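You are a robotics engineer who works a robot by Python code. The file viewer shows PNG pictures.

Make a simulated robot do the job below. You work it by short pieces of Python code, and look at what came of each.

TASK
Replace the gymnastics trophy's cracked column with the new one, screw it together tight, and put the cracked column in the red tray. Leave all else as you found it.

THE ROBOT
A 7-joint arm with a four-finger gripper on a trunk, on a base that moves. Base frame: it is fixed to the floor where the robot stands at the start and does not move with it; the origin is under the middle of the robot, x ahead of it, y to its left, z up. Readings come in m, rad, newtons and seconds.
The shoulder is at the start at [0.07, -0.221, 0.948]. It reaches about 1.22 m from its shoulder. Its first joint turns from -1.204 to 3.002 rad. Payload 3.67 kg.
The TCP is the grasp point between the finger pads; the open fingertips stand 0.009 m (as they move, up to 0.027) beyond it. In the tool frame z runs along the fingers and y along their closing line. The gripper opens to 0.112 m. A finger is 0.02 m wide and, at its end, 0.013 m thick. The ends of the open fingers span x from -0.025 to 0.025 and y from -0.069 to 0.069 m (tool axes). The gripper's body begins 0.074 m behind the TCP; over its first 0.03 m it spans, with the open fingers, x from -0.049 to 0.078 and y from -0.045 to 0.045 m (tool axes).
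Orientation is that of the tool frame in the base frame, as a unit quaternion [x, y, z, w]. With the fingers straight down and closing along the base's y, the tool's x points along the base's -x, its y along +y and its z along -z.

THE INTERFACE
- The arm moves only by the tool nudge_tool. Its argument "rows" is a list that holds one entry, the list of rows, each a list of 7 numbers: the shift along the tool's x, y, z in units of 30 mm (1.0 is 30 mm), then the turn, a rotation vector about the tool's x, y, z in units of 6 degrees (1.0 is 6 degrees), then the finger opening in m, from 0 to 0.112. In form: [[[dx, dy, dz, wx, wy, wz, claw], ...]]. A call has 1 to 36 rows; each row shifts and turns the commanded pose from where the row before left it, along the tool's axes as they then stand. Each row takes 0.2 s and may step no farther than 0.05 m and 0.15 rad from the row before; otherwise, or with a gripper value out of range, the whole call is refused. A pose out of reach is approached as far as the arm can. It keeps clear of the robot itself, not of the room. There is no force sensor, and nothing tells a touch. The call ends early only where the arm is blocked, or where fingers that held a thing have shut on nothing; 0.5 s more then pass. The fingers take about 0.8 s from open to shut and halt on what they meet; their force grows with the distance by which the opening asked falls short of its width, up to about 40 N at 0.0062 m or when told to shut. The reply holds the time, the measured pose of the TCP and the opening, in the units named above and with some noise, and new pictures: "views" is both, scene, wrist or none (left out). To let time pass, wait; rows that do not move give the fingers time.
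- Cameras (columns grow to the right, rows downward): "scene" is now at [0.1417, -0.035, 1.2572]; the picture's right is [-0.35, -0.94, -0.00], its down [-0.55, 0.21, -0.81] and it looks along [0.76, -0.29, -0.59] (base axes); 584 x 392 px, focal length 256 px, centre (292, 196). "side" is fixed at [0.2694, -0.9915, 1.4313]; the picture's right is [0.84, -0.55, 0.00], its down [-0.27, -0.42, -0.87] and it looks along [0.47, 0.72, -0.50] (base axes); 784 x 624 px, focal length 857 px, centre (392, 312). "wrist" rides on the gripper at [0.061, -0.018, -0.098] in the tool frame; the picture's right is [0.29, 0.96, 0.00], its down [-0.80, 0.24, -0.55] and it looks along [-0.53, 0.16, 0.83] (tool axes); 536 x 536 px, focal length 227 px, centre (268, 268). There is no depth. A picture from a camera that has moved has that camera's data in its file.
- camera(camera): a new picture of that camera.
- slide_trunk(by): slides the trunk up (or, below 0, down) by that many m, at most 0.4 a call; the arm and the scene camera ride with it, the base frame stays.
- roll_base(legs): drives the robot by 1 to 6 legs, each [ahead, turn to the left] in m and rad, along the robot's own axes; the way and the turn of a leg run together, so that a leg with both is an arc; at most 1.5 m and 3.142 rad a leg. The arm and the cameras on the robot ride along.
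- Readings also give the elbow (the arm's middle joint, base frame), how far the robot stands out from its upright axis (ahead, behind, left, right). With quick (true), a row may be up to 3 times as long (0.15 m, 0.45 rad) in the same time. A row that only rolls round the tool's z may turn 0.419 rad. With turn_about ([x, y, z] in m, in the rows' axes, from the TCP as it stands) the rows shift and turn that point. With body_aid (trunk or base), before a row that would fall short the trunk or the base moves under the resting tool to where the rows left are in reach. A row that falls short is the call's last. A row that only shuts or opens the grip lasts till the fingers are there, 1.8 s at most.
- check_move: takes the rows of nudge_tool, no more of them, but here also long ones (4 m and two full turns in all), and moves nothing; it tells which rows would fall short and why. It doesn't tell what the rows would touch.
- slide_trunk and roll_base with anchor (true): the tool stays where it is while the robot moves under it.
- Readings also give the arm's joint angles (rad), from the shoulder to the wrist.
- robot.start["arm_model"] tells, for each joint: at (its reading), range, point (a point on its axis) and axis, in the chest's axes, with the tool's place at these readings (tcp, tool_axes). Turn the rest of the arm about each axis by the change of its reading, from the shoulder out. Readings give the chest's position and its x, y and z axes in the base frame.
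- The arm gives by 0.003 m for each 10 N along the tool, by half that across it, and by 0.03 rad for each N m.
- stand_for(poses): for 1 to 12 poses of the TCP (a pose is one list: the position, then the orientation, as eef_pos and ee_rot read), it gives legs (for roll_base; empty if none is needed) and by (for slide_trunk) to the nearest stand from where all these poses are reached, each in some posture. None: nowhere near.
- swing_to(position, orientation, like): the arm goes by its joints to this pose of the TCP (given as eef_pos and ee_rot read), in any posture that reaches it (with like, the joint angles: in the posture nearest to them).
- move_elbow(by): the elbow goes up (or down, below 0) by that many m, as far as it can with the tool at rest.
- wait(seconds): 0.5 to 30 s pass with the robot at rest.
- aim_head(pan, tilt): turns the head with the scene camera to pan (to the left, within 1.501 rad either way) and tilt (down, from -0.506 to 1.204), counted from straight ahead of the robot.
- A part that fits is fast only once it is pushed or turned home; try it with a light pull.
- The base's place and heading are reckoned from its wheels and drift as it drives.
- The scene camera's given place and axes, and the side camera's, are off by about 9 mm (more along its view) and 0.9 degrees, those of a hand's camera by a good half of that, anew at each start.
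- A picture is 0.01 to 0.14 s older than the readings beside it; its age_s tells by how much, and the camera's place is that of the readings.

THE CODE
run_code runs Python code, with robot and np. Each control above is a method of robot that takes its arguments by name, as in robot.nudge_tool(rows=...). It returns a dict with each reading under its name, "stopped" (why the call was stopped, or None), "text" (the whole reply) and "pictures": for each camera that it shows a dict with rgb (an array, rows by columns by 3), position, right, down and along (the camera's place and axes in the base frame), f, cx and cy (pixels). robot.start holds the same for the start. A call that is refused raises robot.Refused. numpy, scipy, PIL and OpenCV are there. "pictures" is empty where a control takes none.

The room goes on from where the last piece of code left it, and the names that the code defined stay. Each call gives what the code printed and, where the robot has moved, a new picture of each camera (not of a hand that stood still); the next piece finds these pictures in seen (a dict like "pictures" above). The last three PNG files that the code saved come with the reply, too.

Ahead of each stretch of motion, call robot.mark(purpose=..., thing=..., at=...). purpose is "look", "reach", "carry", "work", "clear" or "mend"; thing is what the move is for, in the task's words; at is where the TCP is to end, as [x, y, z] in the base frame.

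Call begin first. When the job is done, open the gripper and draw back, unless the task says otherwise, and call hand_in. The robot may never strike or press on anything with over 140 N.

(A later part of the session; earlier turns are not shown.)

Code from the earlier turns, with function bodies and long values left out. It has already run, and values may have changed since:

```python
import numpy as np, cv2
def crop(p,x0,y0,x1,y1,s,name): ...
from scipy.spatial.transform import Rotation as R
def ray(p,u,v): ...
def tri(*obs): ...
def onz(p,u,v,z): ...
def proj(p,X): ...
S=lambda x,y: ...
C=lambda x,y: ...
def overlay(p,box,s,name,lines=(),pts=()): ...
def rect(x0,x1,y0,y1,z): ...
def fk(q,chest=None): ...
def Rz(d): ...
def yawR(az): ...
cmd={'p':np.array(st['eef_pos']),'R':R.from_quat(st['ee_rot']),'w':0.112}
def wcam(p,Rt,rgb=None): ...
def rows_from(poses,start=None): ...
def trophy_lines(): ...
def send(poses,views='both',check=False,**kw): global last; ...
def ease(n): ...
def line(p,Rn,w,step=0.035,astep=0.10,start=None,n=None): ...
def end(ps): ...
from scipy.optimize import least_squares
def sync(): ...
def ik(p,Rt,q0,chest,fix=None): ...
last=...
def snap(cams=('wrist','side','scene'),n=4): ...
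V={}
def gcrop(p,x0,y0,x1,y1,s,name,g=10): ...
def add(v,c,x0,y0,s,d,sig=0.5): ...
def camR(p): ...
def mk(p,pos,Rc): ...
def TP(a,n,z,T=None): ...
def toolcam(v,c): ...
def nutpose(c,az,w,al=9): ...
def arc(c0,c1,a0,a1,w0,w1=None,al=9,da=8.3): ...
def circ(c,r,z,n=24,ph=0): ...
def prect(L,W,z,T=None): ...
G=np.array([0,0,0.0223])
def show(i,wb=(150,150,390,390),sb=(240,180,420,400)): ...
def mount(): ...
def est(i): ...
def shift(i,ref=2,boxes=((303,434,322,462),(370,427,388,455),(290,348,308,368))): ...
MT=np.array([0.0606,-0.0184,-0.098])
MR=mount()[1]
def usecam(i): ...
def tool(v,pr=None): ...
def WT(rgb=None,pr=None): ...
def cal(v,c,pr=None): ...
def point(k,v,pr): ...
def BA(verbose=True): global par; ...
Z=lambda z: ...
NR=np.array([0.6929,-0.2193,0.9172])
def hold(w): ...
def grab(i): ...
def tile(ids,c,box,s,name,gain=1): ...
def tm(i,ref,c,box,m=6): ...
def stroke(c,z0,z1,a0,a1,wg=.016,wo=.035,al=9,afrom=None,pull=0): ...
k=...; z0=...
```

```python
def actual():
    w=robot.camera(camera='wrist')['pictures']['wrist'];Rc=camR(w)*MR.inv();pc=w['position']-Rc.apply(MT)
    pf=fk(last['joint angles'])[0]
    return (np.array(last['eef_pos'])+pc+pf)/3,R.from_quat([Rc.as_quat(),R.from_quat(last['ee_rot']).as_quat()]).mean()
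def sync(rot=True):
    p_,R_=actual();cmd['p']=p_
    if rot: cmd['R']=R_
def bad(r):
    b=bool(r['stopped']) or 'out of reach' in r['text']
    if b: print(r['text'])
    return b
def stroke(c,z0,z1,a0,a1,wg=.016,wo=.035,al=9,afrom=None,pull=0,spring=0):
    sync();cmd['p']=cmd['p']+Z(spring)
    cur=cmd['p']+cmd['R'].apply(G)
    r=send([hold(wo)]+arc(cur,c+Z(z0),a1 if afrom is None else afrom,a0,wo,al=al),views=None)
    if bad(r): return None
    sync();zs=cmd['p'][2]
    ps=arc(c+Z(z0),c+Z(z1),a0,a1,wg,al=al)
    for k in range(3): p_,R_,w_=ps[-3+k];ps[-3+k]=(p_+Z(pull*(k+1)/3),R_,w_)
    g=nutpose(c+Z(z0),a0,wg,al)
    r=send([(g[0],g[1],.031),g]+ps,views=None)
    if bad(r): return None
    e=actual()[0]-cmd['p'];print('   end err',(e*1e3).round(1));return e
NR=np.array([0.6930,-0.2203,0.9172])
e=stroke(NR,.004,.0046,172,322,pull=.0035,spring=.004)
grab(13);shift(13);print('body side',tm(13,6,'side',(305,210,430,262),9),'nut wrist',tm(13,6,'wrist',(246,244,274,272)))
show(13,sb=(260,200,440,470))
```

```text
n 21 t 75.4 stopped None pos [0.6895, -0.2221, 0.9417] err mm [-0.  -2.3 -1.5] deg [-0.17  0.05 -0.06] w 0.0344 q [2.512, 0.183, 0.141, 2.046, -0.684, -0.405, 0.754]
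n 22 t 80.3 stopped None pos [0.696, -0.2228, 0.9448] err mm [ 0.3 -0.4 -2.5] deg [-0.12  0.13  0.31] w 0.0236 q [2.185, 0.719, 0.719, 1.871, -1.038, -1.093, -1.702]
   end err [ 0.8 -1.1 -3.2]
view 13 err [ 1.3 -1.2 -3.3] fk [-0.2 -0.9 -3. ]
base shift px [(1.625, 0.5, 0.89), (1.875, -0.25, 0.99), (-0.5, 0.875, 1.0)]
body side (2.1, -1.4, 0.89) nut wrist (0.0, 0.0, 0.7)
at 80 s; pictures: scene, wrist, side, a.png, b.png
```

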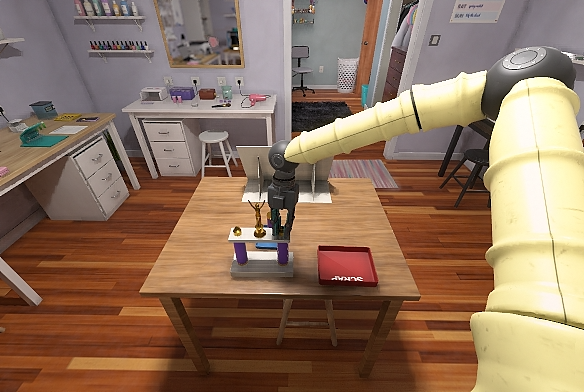

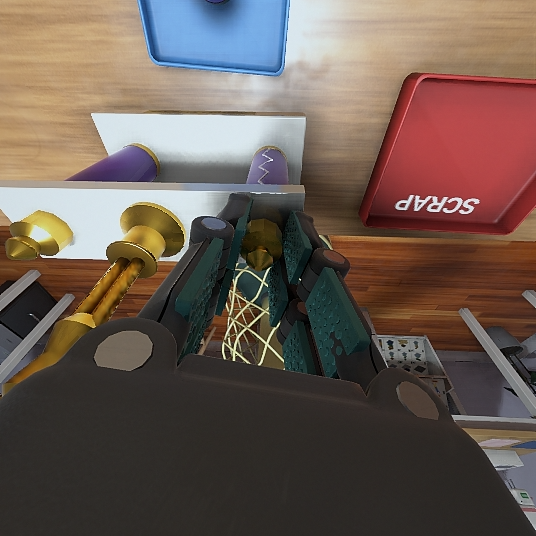

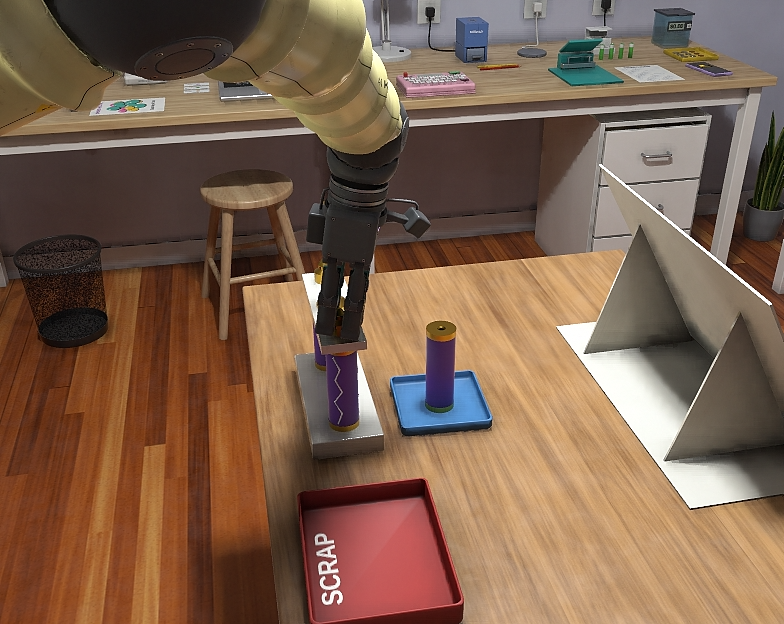

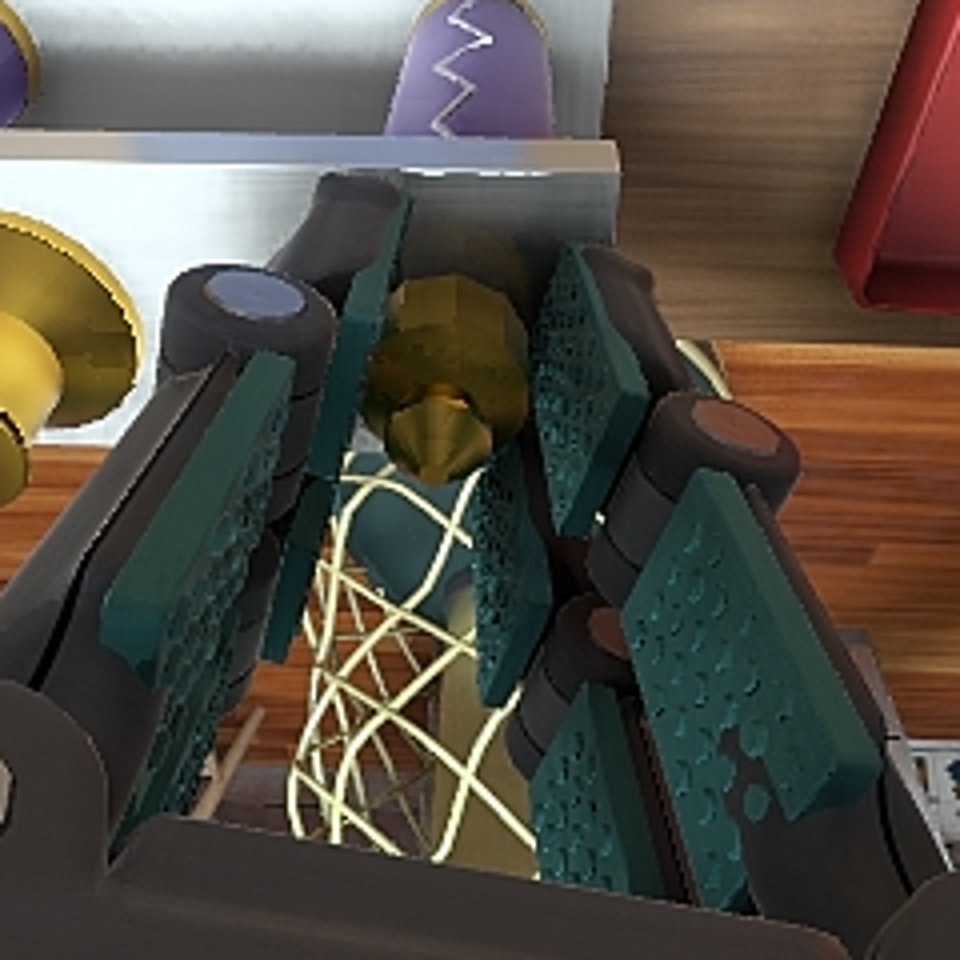

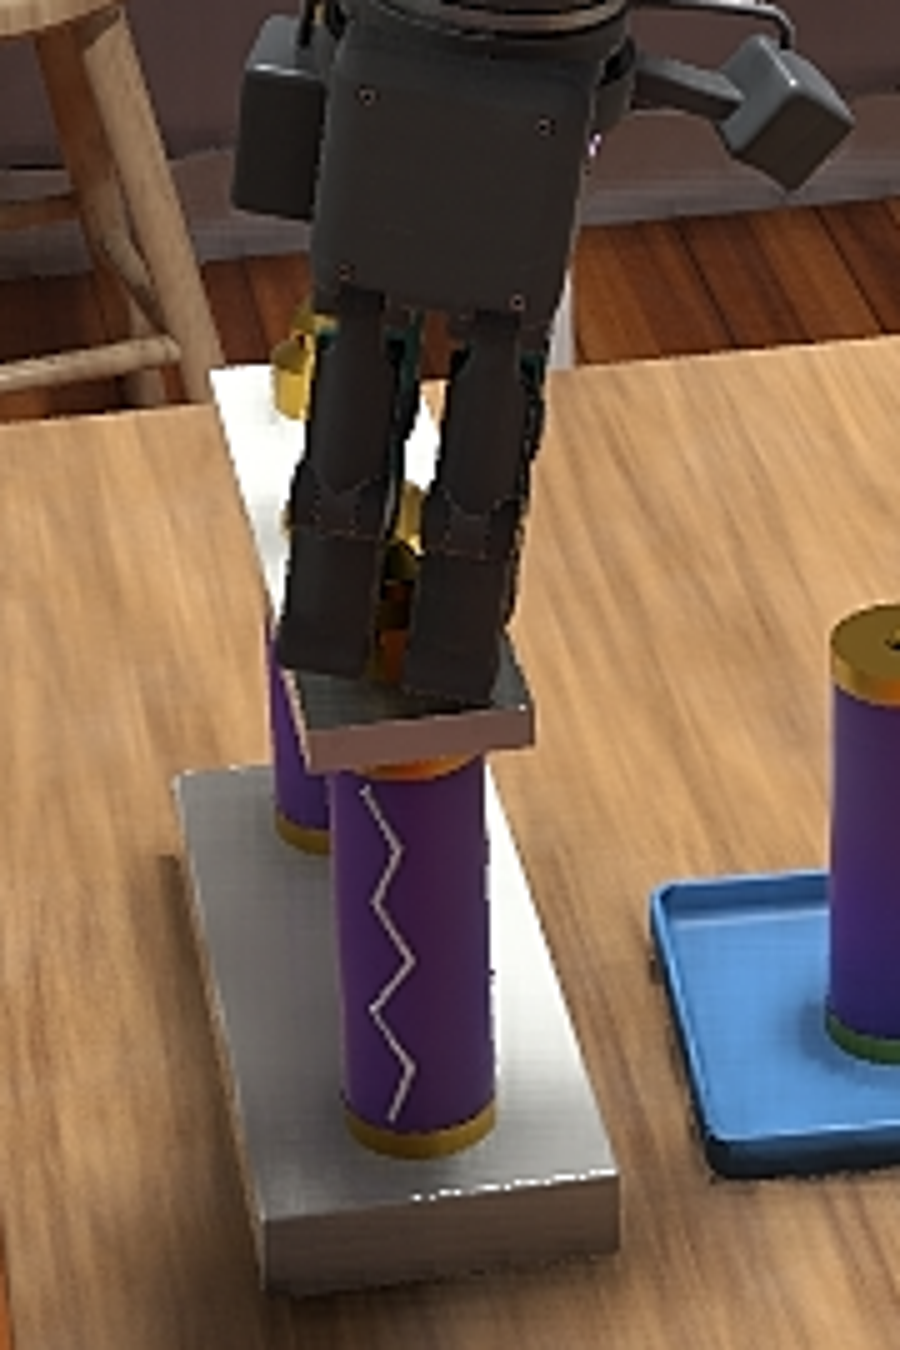

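```python
def gpos():
    p_,R_=actual();return p_+R_.apply(G)
k=14;z0=.0045;nstr=7
for s in range(4):
    NR[:2]=gpos()[:2];print('NR',NR.round(4),gpos().round(4))
    e=stroke(NR,z0,z0+.0006,172,322,pull=.0025,spring=.002);nstr+=1
    grab(k);shift(k);print('body side',tm(k,6,'side',(305,210,430,262),9),'nut wrist',tm(k,6,'wrist',(246,244,274,272)))
    k+=1;z0+=.00055
    if e is None or e[2]>-.0012: break
show(k-1,sb=(260,200,440,470));print(nstr)
```

```text
NR [ 0.6937 -0.2214  0.9172] [ 0.6937 -0.2214  0.9221]
n 21 t 85.1 stopped None pos [0.6895, -0.2202, 0.945] err mm [-0.8  0.7  1.3] deg [ 0.53 -0.35 -0.47] w 0.0344 q [2.513, 0.201, 0.152, 2.047, -0.717, -0.408, 0.787]
n 22 t 90.0 stopped None pos [0.6964, -0.2245, 0.9433] err mm [-0.1 -0.9 -3.5] deg [-0.12 -0.24  0.33] w 0.0239 q [2.185, 0.726, 0.724, 1.874, -1.045, -1.094, -1.7]
   end err [-0.1 -0.3 -3.1]
view 14 err [ 0.5 -1.1 -3.2] fk [-1.3  1.3 -2.7]
base shift px [(1.25, 0.875, 0.89), (1.375, 0.125, 0.99), (-0.5, 0.875, 1.0)]
body side (1.9, -1.7, 0.89) nut wrist (-0.4, -0.1, 0.72)
NR [ 0.6938 -0.2218  0.9172] [ 0.6938 -0.2218  0.9217]
n 21 t 94.9 stopped None pos [0.6904, -0.2206, 0.9444] err mm [0.1 0.7 0.1] deg [ 0.09  0.37 -0.16] w 0.0349 q [2.506, 0.216, 0.164, 2.04, -0.742, -0.435, 0.798]
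n 22 t 99.8 stopped None pos [0.6949, -0.2234, 0.9446] err mm [-1.6  0.5 -2.8] deg [-0.38  0.1   0.21] w 0.0233 q [2.18, 0.73, 0.735, 1.873, -1.052, -1.105, -1.689]
   end err [-0.8  0.2 -1.9]
view 15 err [-0.7 -0.5 -2.2] fk [-0.9  1.8 -1.3]
base shift px [(1.0, 0.75, 0.9), (1.375, 0.125, 0.99), (-0.5, 0.875, 1.0)]
body side (1.7, -2.3, 0.88) nut wrist (-0.1, -0.2, 0.7)
NR [ 0.6929 -0.2217  0.9172] [ 0.6929 -0.2217  0.9234]
n 21 t 104.9 stopped None pos [0.6887, -0.2211, 0.9445] err mm [-0.8  0.1 -0.3] deg [0.19 0.37 0.08] w 0.0344 q [2.508, 0.232, 0.173, 2.042, -0.771, -0.442, 0.819]
n 22 t 109.8 stopped None pos [0.6948, -0.2241, 0.9468] err mm [-0.9 -0.2 -1.1] deg [ 0.14 -0.2   0.42] w 0.0238 q [2.182, 0.735, 0.737, 1.874, -1.052, -1.103, -1.698]
   end err [-0.  -1.4 -0.7]
view 16 err [-0.2 -1.4 -0.5] fk [ 0.3 -1.3 -1.1]
base shift px [(1.0, 0.875, 0.89), (1.25, 0.125, 0.99), (-0.5, 0.875, 1.0)]
body side (2.0, -3.5, 0.85) nut wrist (-0.5, -0.4, 0.71)
10
at 110 s; pictures: scene, wrist, side, a.png, b.png
```

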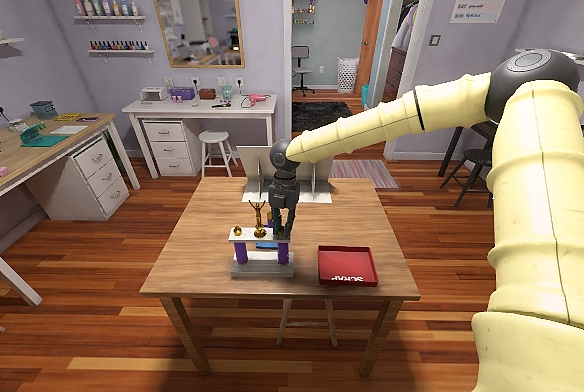

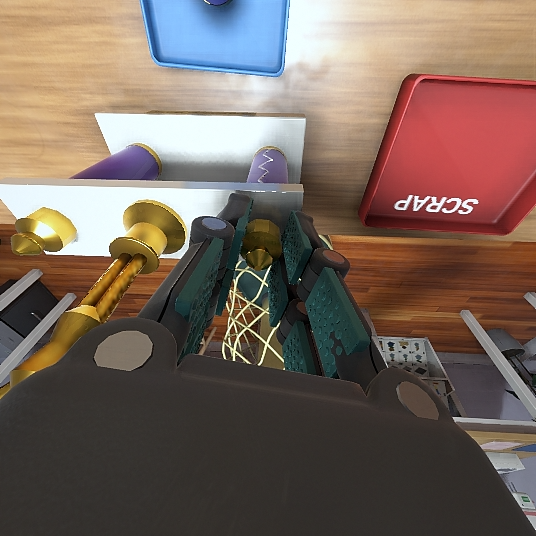

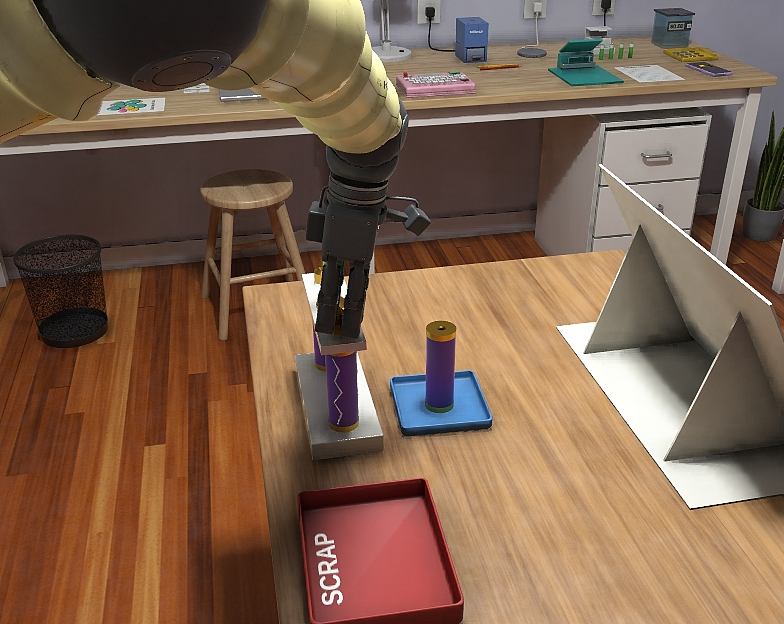

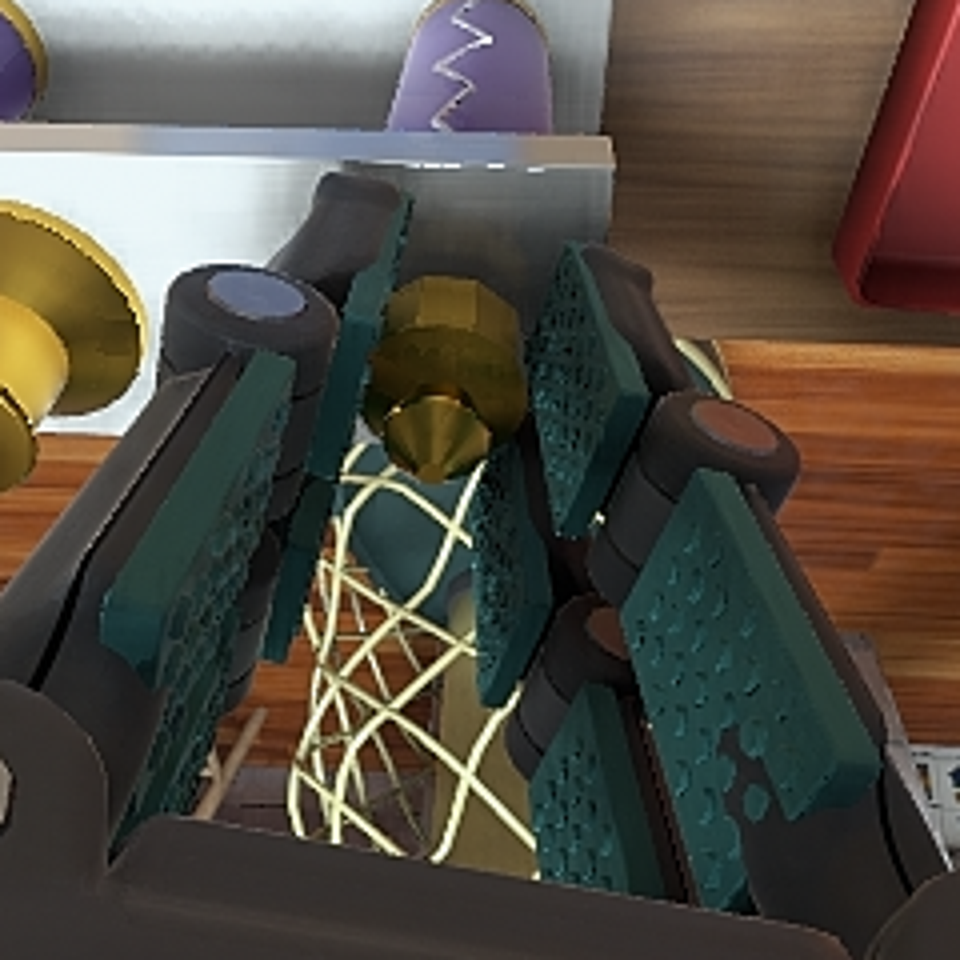

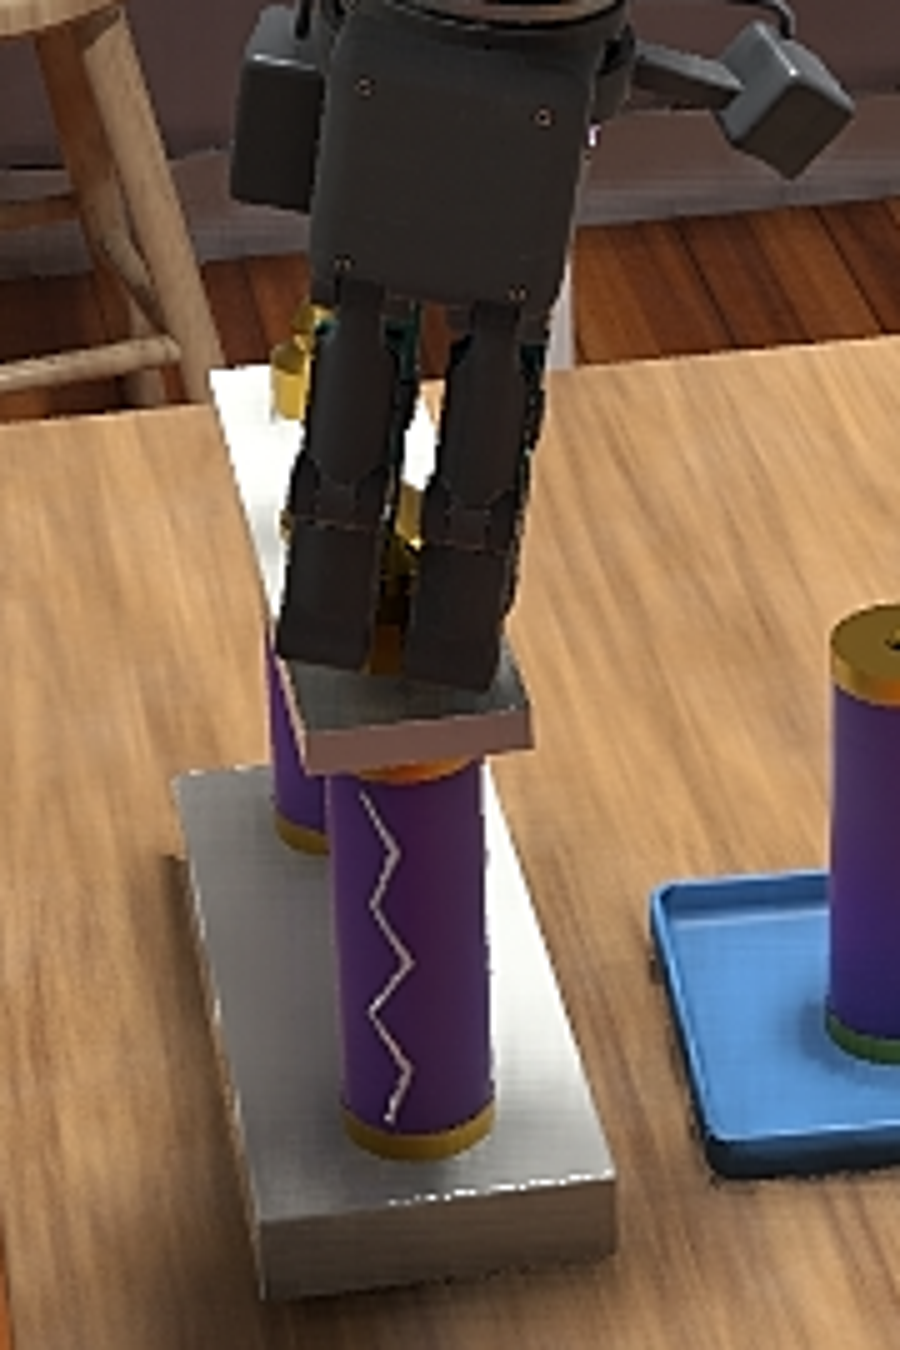

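```python
PR=TP(-.15,.11,0.7600);print(PR,[onz(cal(2,'side'),*u,.7505) for u in[(557,326),(693,508)]])
robot.mark(purpose='carry',thing='right nut to the table',at=nutpose(PR,322,0)[0].tolist())
sync();g0=gpos();print(g0)
r=send([(cmd['p']+Z(.002*j),cmd['R'],.016) for j in(1,2)],views=None)
g1=gpos();print(g1-g0)
if g1[2]-g0[2]>.002:
    r=send(line(cmd['p']+Z(.018),cmd['R'],.016,step=.008),views=None)
grab(17);shift(17);show(17,sb=(260,200,440,470))
```

```text
[ 0.7642808 -0.3352097  0.76     ] [array([ 1.1158, -0.1592,  0.7505]), array([ 0.9639, -0.5526,  0.7505])]
[ 0.69299707 -0.22305283  0.92518004]
n 2 t 110.4 stopped None pos [0.6949, -0.2248, 0.9498] err mm [-0.8  0.4 -1.4] deg [-0.05  0.12 -0.01] w 0.0238 q [2.185, 0.735, 0.737, 1.874, -1.049, -1.107, -1.7]
[-0.00002961 -0.00000342  0.00236558]
n 3 t 111.5 stopped stopped in row 3: the held thing left the tool; the commanded pose is now the measured one pos [0.6944, -0.2254, 0.9691] err mm [-1.3 -0.2 -0.1] deg [-0.21  0.06 -0.26] w 0.0139 q [2.204, 0.744, 0.754, 1.873, -1.035, -1.141, -1.696]
view 17 err [ 0.  -0.3  0.4] fk [-0.1  1.5  0.8]
base shift px [(1.125, 0.875, 0.9), (1.375, 0.125, 0.99), (-0.5, 1.0, 1.0)]
at 112 s; pictures: scene, wrist, side, a.png, b.png
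```

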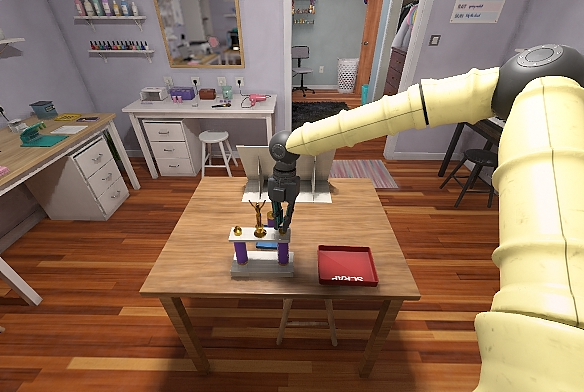

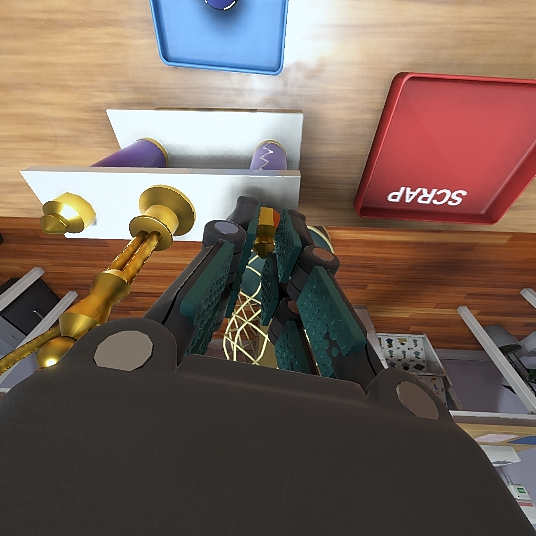

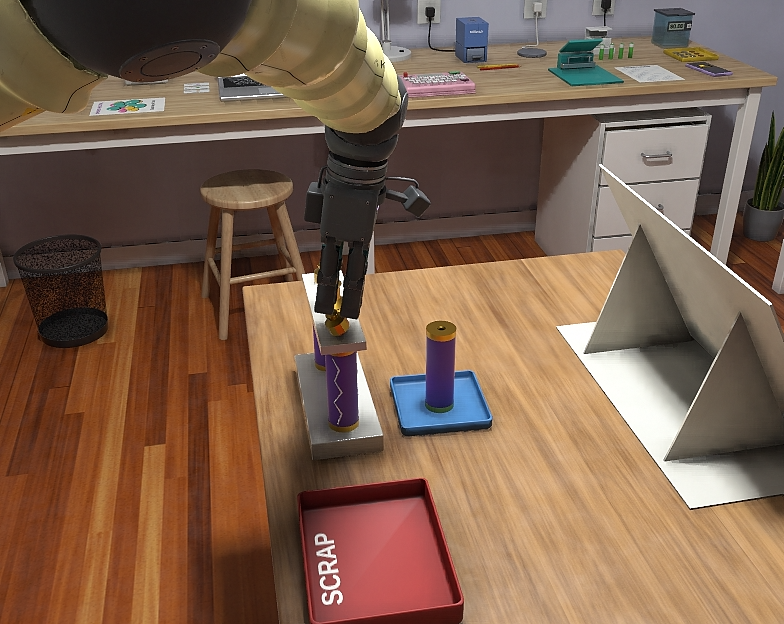

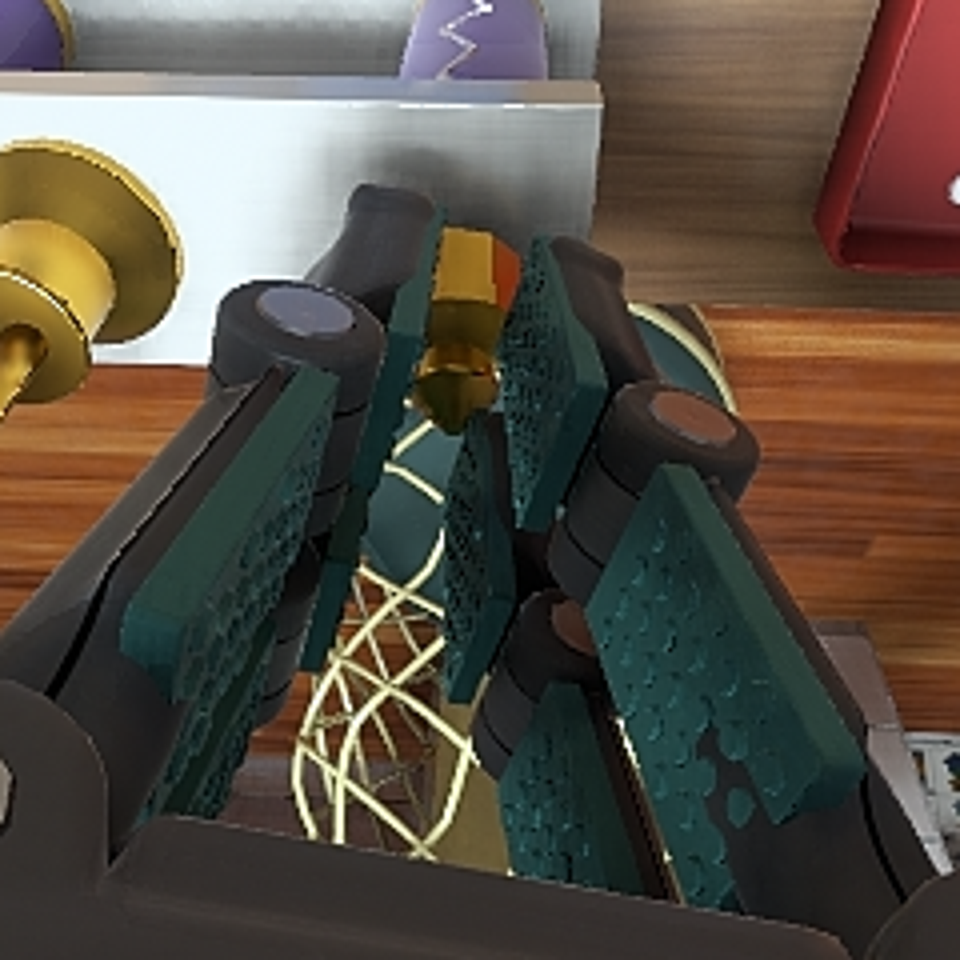

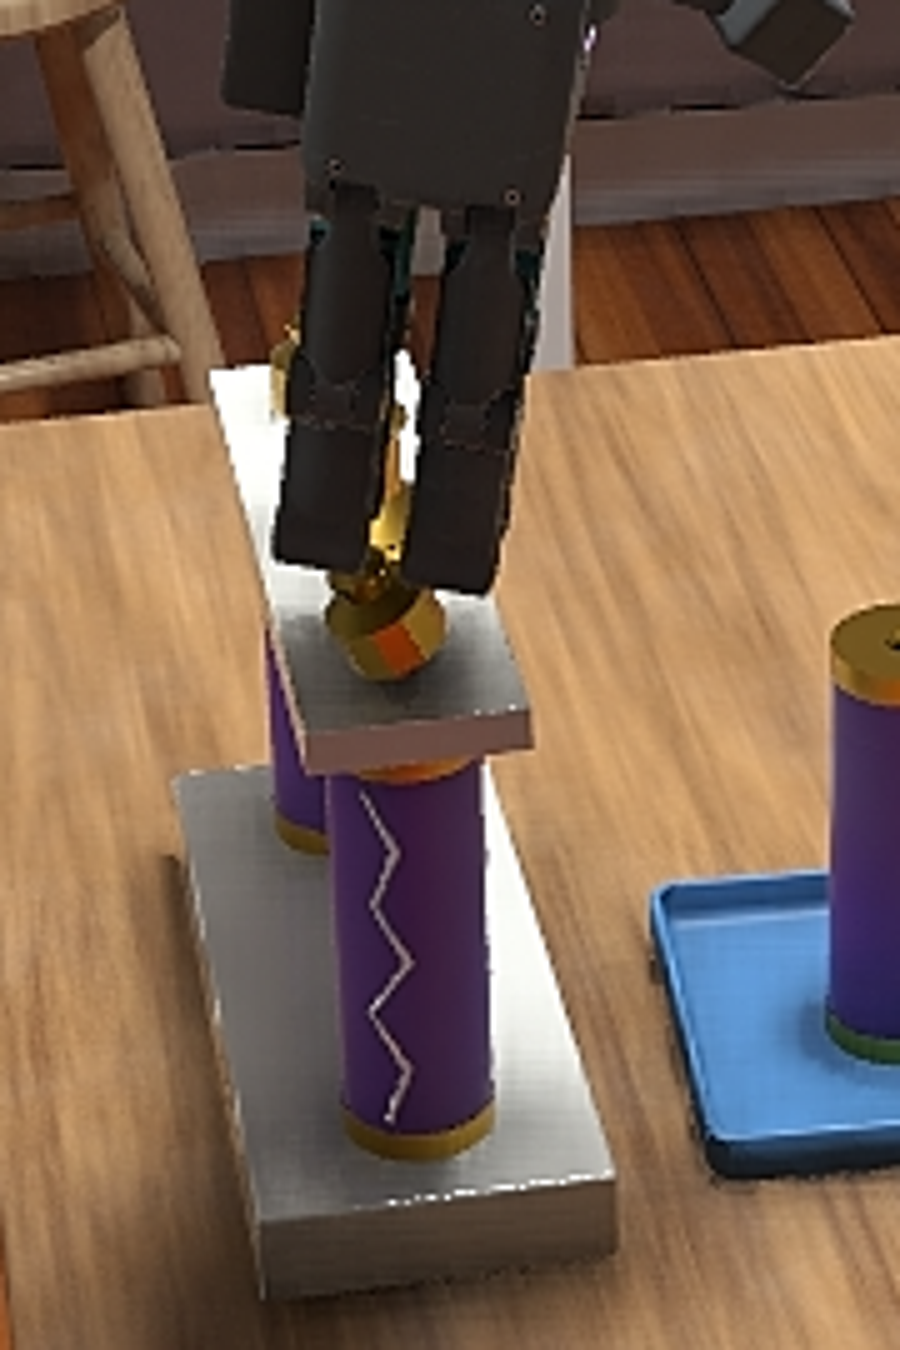

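```python
grab(18)
crop(V[18]['side'],310,295,370,355,16,'a.png');crop(V[18]['wrist'],235,190,295,270,13,'b.png');crop(V[18]['scene'],265,210,305,250,20,'c.png')
print(tm(18,17,'side',(322,315,352,340)))
```

```text
view 18 err [ 0.  -0.3  0.4] fk [-0.1  1.5  0.8]
(0.0, 0.0, 1.0)
at 112 s; pictures: a.png, b.png, c.png
```

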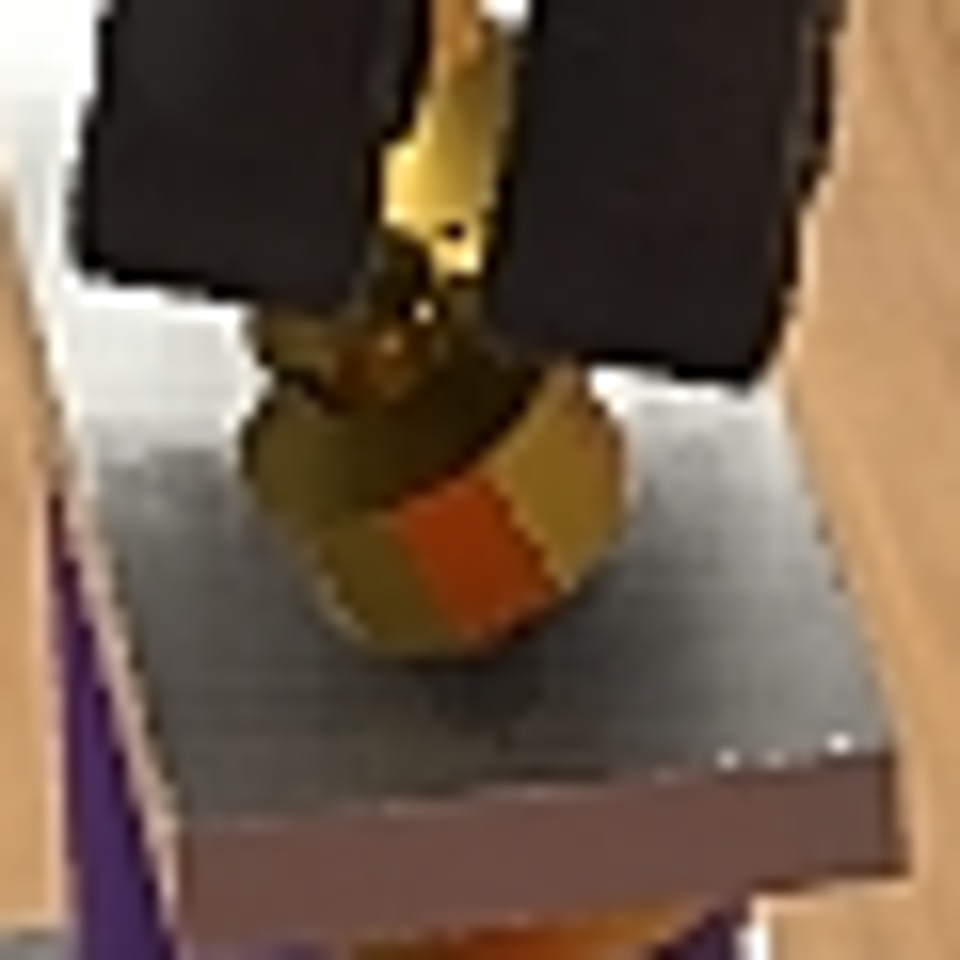

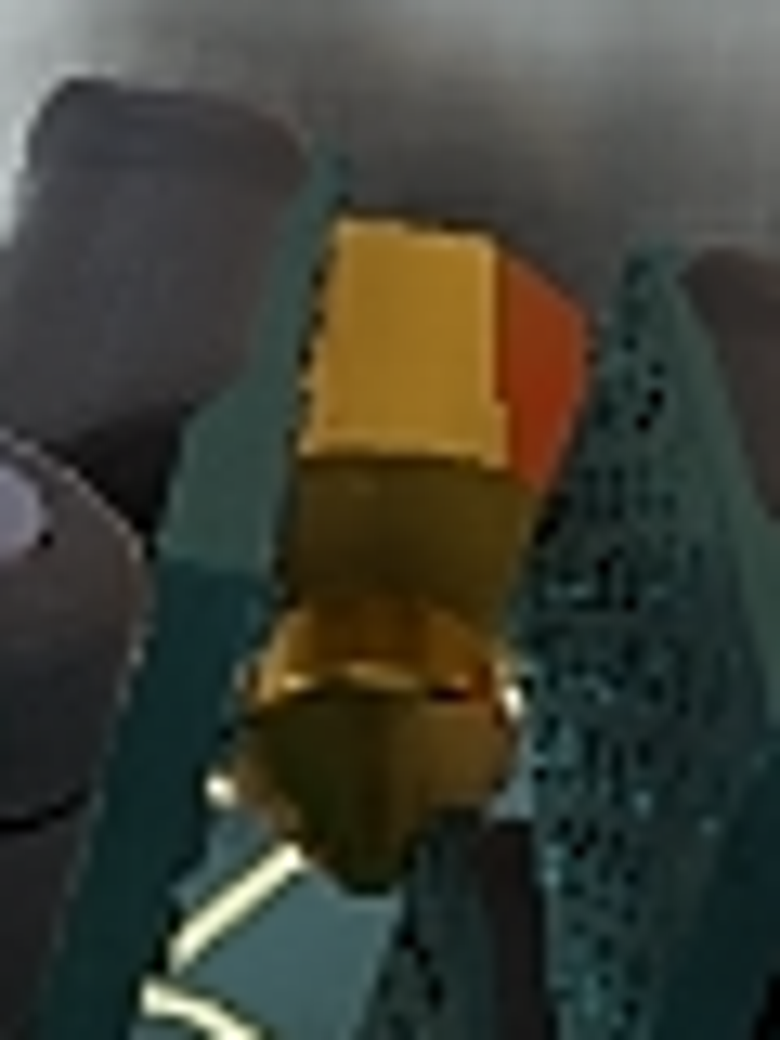

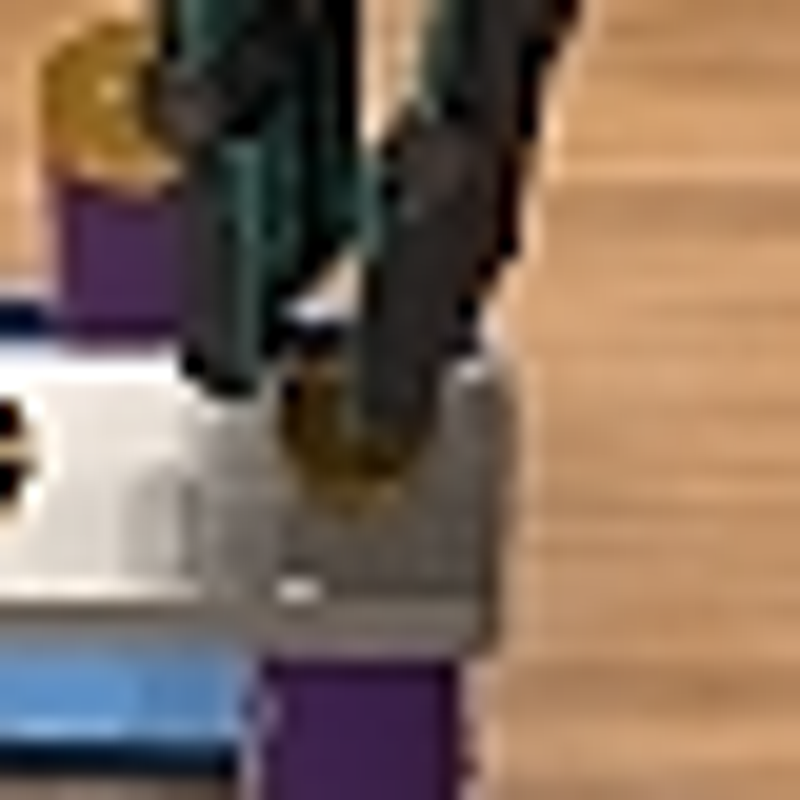

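```python
Sd=cal(18,'side');Wr=cal(18,'wrist')
s_=lambda x,y:(Sd,310+x/16,295+y/16);w_=lambda x,y:(Wr,235+x/13,190+y/13)
print(tri(s_(482,472),w_(508,470)),tri(s_(562,598),w_(495,235)),tri(s_(478,648),w_(588,320)))
def nutpt(x,k,h,N): a=x[6]*0+2*np.pi*k/N;return x[:3]+R.from_rotvec(x[3:6]).apply([.013*np.cos(a),.013*np.sin(a),h])
for N in(10,12):
    ob=[(s_(482,472),0,.013),(w_(508,470),0,.013),(s_(562,598),0,.0005),(w_(495,235),0,.0005),(s_(478,648),-1,.0005),(w_(588,320),-1,.0005),(s_(392,515),-1,.013),(w_(338,220),1,.0005),(w_(303,452),1,.013)]
    def f(x):
        e=[proj(o[0][0],nutpt(x,o[1],o[2],N))-o[0][1:] for o in ob]
        e.append(proj(Wr,x[:3]+R.from_rotvec(x[3:6]).apply([0,0,.033]))-w_(365,880)[1:]);return np.ravel(e)
    s=least_squares(f,[.693,-.222,.916,0,0,-1.3,0]);x=s.x;axn=R.from_rotvec(x[3:6]).apply([0,0,1])
    print(N,s.cost,x[:3].round(4),axn.round(3),np.degrees(np.arccos(axn[2])),np.degrees(np.arctan2(axn[1],axn[0])))
    if N==10: xb=x
x=xb;Rn=R.from_rotvec(x[3:6]);axn=Rn.apply([0,0,1])
t,Rt=tool(18);print('in tool',[Rt.inv().apply(x[:3]+axn*h-t).round(4) for h in(0,.013,.025,.033)])
def nutlines(c,Rn): return [(c+Rn.apply(circ([0,0],r_,h,10 if r_>.01 else 16)),'cyan') for r_,h in[(.013,0),(.013,.013),(.0075,.025),(.002,.033)]]
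overlay(Sd,(310,295,370,355),16,'a.png',nutlines(x[:3],Rn));overlay(Wr,(235,190,295,270),13,'b.png',nutlines(x[:3],Rn))
print('lowest',min(p_[2] for p_ in nutlines(x[:3],Rn)[0][0]))
```

```text
(array([ 0.6902, -0.2302,  0.9261]), [0.0002, 0.0002]) (array([ 0.6965, -0.2312,  0.9135]), [0.0008, 0.0008]) (array([ 0.6888, -0.2335,  0.9125]), [0.0016, 0.0016])
10 17.017565899034388 [ 0.69   -0.2215  0.909 ] [-0.443  0.161  0.882] 28.159205538405047 160.00403997812228
12 26.700476048329744 [ 0.6888 -0.2217  0.9078] [-0.432  0.184  0.883] 28.02663196853545 156.90086242451923
in tool [array([0.0024, 0.0003, 0.061 ]), array([-0.0051,  0.0022,  0.0506]), array([-0.0121,  0.0039,  0.041 ]), array([-0.0167,  0.0051,  0.0346])]
lowest 0.9028403103889334
at 112 s; pictures: a.png, b.png
```

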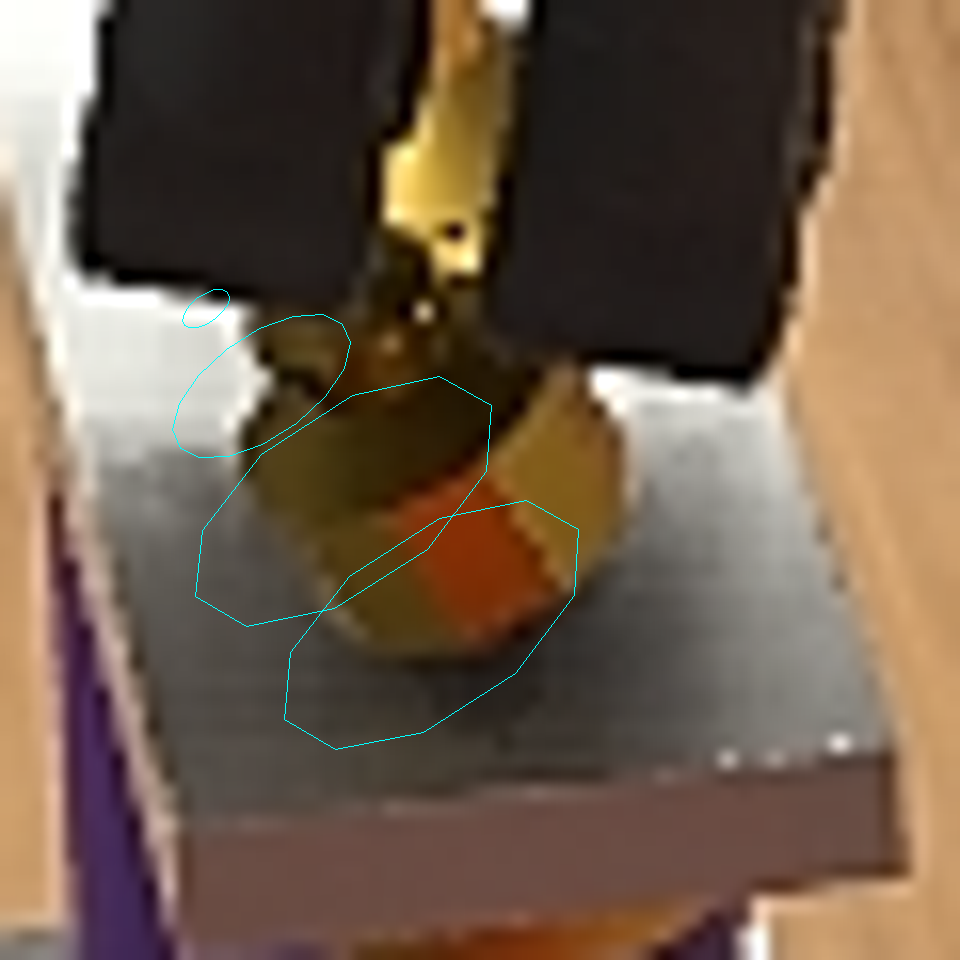

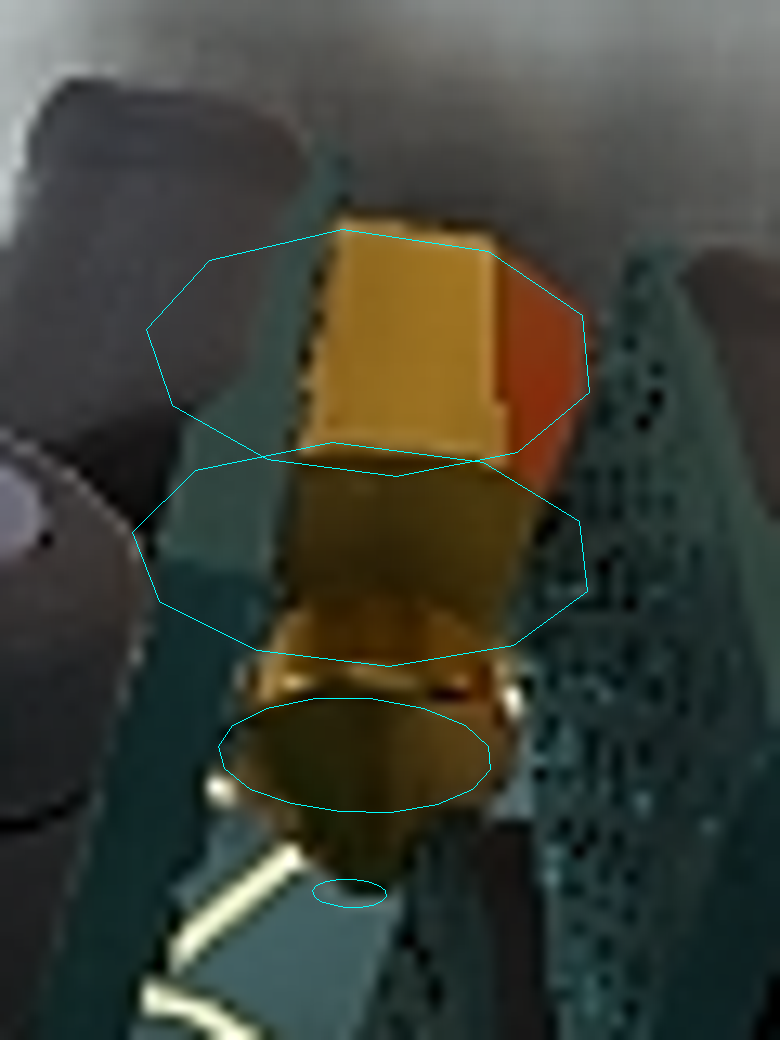

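```python
for off in(2,1):
    N=10
    ob=[(s_(482,472),0,.013),(w_(508,470),off,.013),(s_(562,598),0,.0005),(w_(495,235),off,.0005),(s_(478,648),-1,.0005),(w_(588,320),off-1,.0005),(s_(392,515),-1,.013),(w_(338,220),off+1,.0005),(w_(303,452),off+1,.013)]
    s=least_squares(f,[.693,-.222,.916,0,0,-1.8,0]);x=s.x;axn=R.from_rotvec(x[3:6]).apply([0,0,1])
    print(off,s.cost,x[:3].round(4),axn.round(3),np.degrees(np.arccos(axn[2])),np.degrees(np.arctan2(axn[1],axn[0])))
    if off==2 or s.cost<cb: cb=s.cost;xb=x
x=xb;Rn=R.from_rotvec(x[3:6]);axn=Rn.apply([0,0,1])
print('in tool',[Rt.inv().apply(x[:3]+axn*h-t).round(4) for h in(0,.013,.025,.033)])
overlay(Sd,(310,295,370,355),16,'a.png',nutlines(x[:3],Rn));overlay(Wr,(235,190,295,270),13,'b.png',nutlines(x[:3],Rn))
print('lowest',min(p_[2] for p_ in nutlines(x[:3],Rn)[0][0]))
```

```text
2 20.2270675125319 [ 0.6977 -0.2268  0.9198] [-0.554  0.24   0.797] 37.13465339779353 156.55286393998506
1 8.85837859883709 [ 0.6934 -0.2234  0.9152] [-0.436  0.152  0.887] 27.50215991735618 160.79935967390293
in tool [array([ 0.0053, -0.0002,  0.0543]), array([-0.0021,  0.0017,  0.0438]), array([-0.009 ,  0.0035,  0.0341]), array([-0.0135,  0.0046,  0.0276])]
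lowest 0.9092169370563611
at 112 s; pictures: a.png, b.png
```

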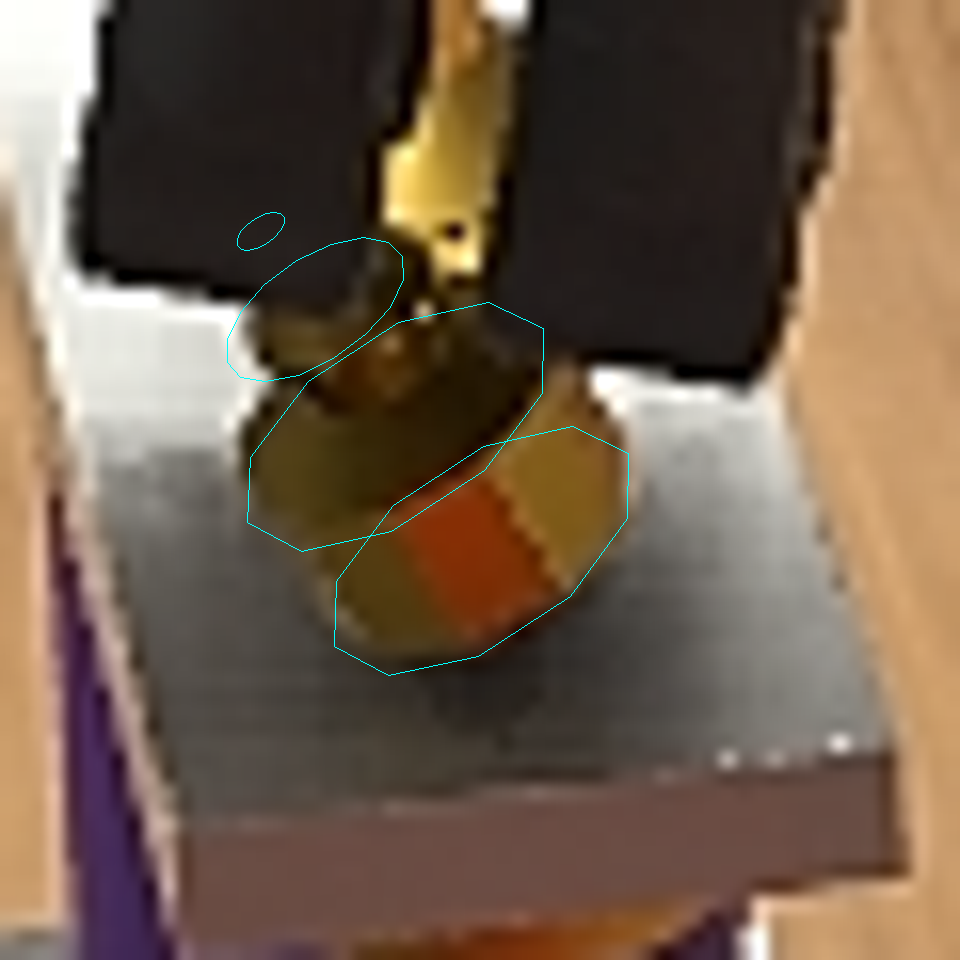

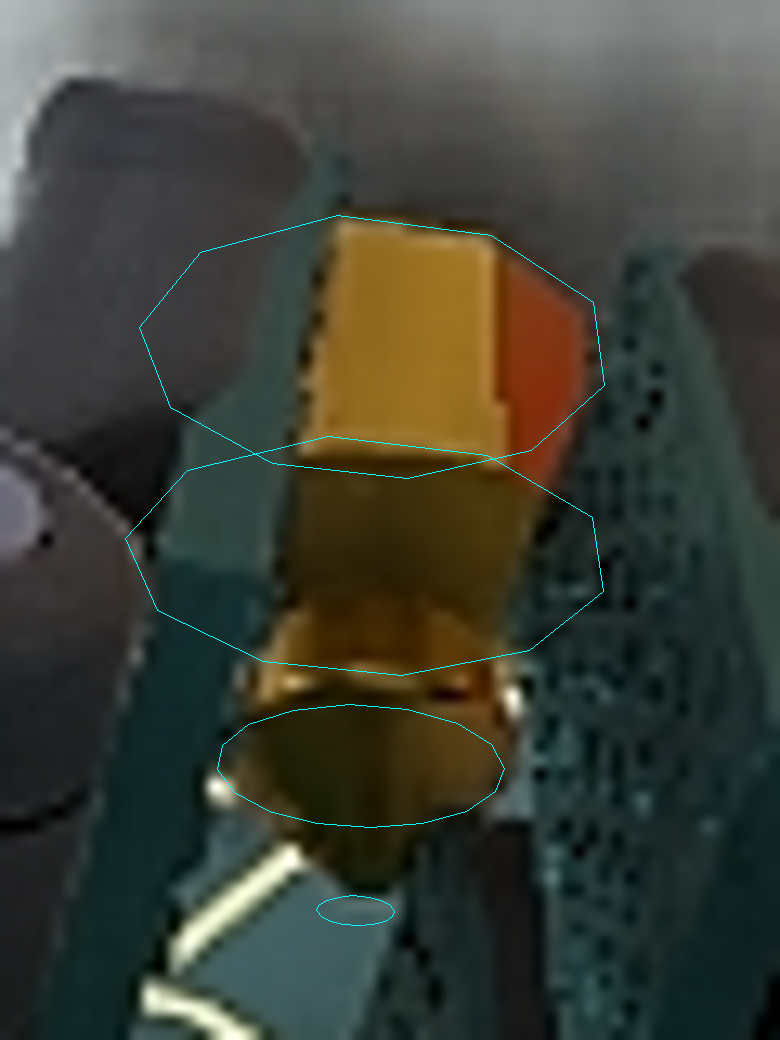

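```python
def onx(u,v,x):
    o,d=ray(WT(),u,v);return (o+d*(x-o[0])/d[0]).round(4)
for nm,pts in[('V4',[(615,259),(692,417),(360,178),(295,300)]),('V5',[(568,243),(622,402),(414,195),(378,322)])]:
    print(nm,[onx(150+a/4,150+b/4,.0247) for a,b in pts])
tile([13,14,15,16,17],'side',(308,300,372,362),4,'a.png',1.5)
tile([15,16],'side',(308,300,372,362),11,'b.png',1.8)
for i in range(6,18): print(i,V[i]['w'],V[i]['p'].round(4),V[i]['pf'].round(4),tm(i,6,'side',(318,346,368,360)))
```

```text
V4 [array([0.0247, 0.0183, 0.0243]), array([ 0.0247,  0.0206, -0.0196]), array([ 0.0247, -0.0193,  0.0261]), array([ 0.0247, -0.0213, -0.0179])]
V5 [array([0.0247, 0.0112, 0.0251]), array([ 0.0247,  0.0127, -0.0206]), array([ 0.0247, -0.0116,  0.0258]), array([ 0.0247, -0.013 , -0.0177])]
Traceback (most recent call last):
  File "code34", line 8, in <module>
    for i in range(6,18): print(i,V[i]['w'],V[i]['p'].round(4),V[i]['pf'].round(4),tm(i,6,'side',(318,346,368,360)))
                                                               ~~~~^^^^^^
KeyError: 'pf'
at 112 s; pictures: a.png, b.png
```

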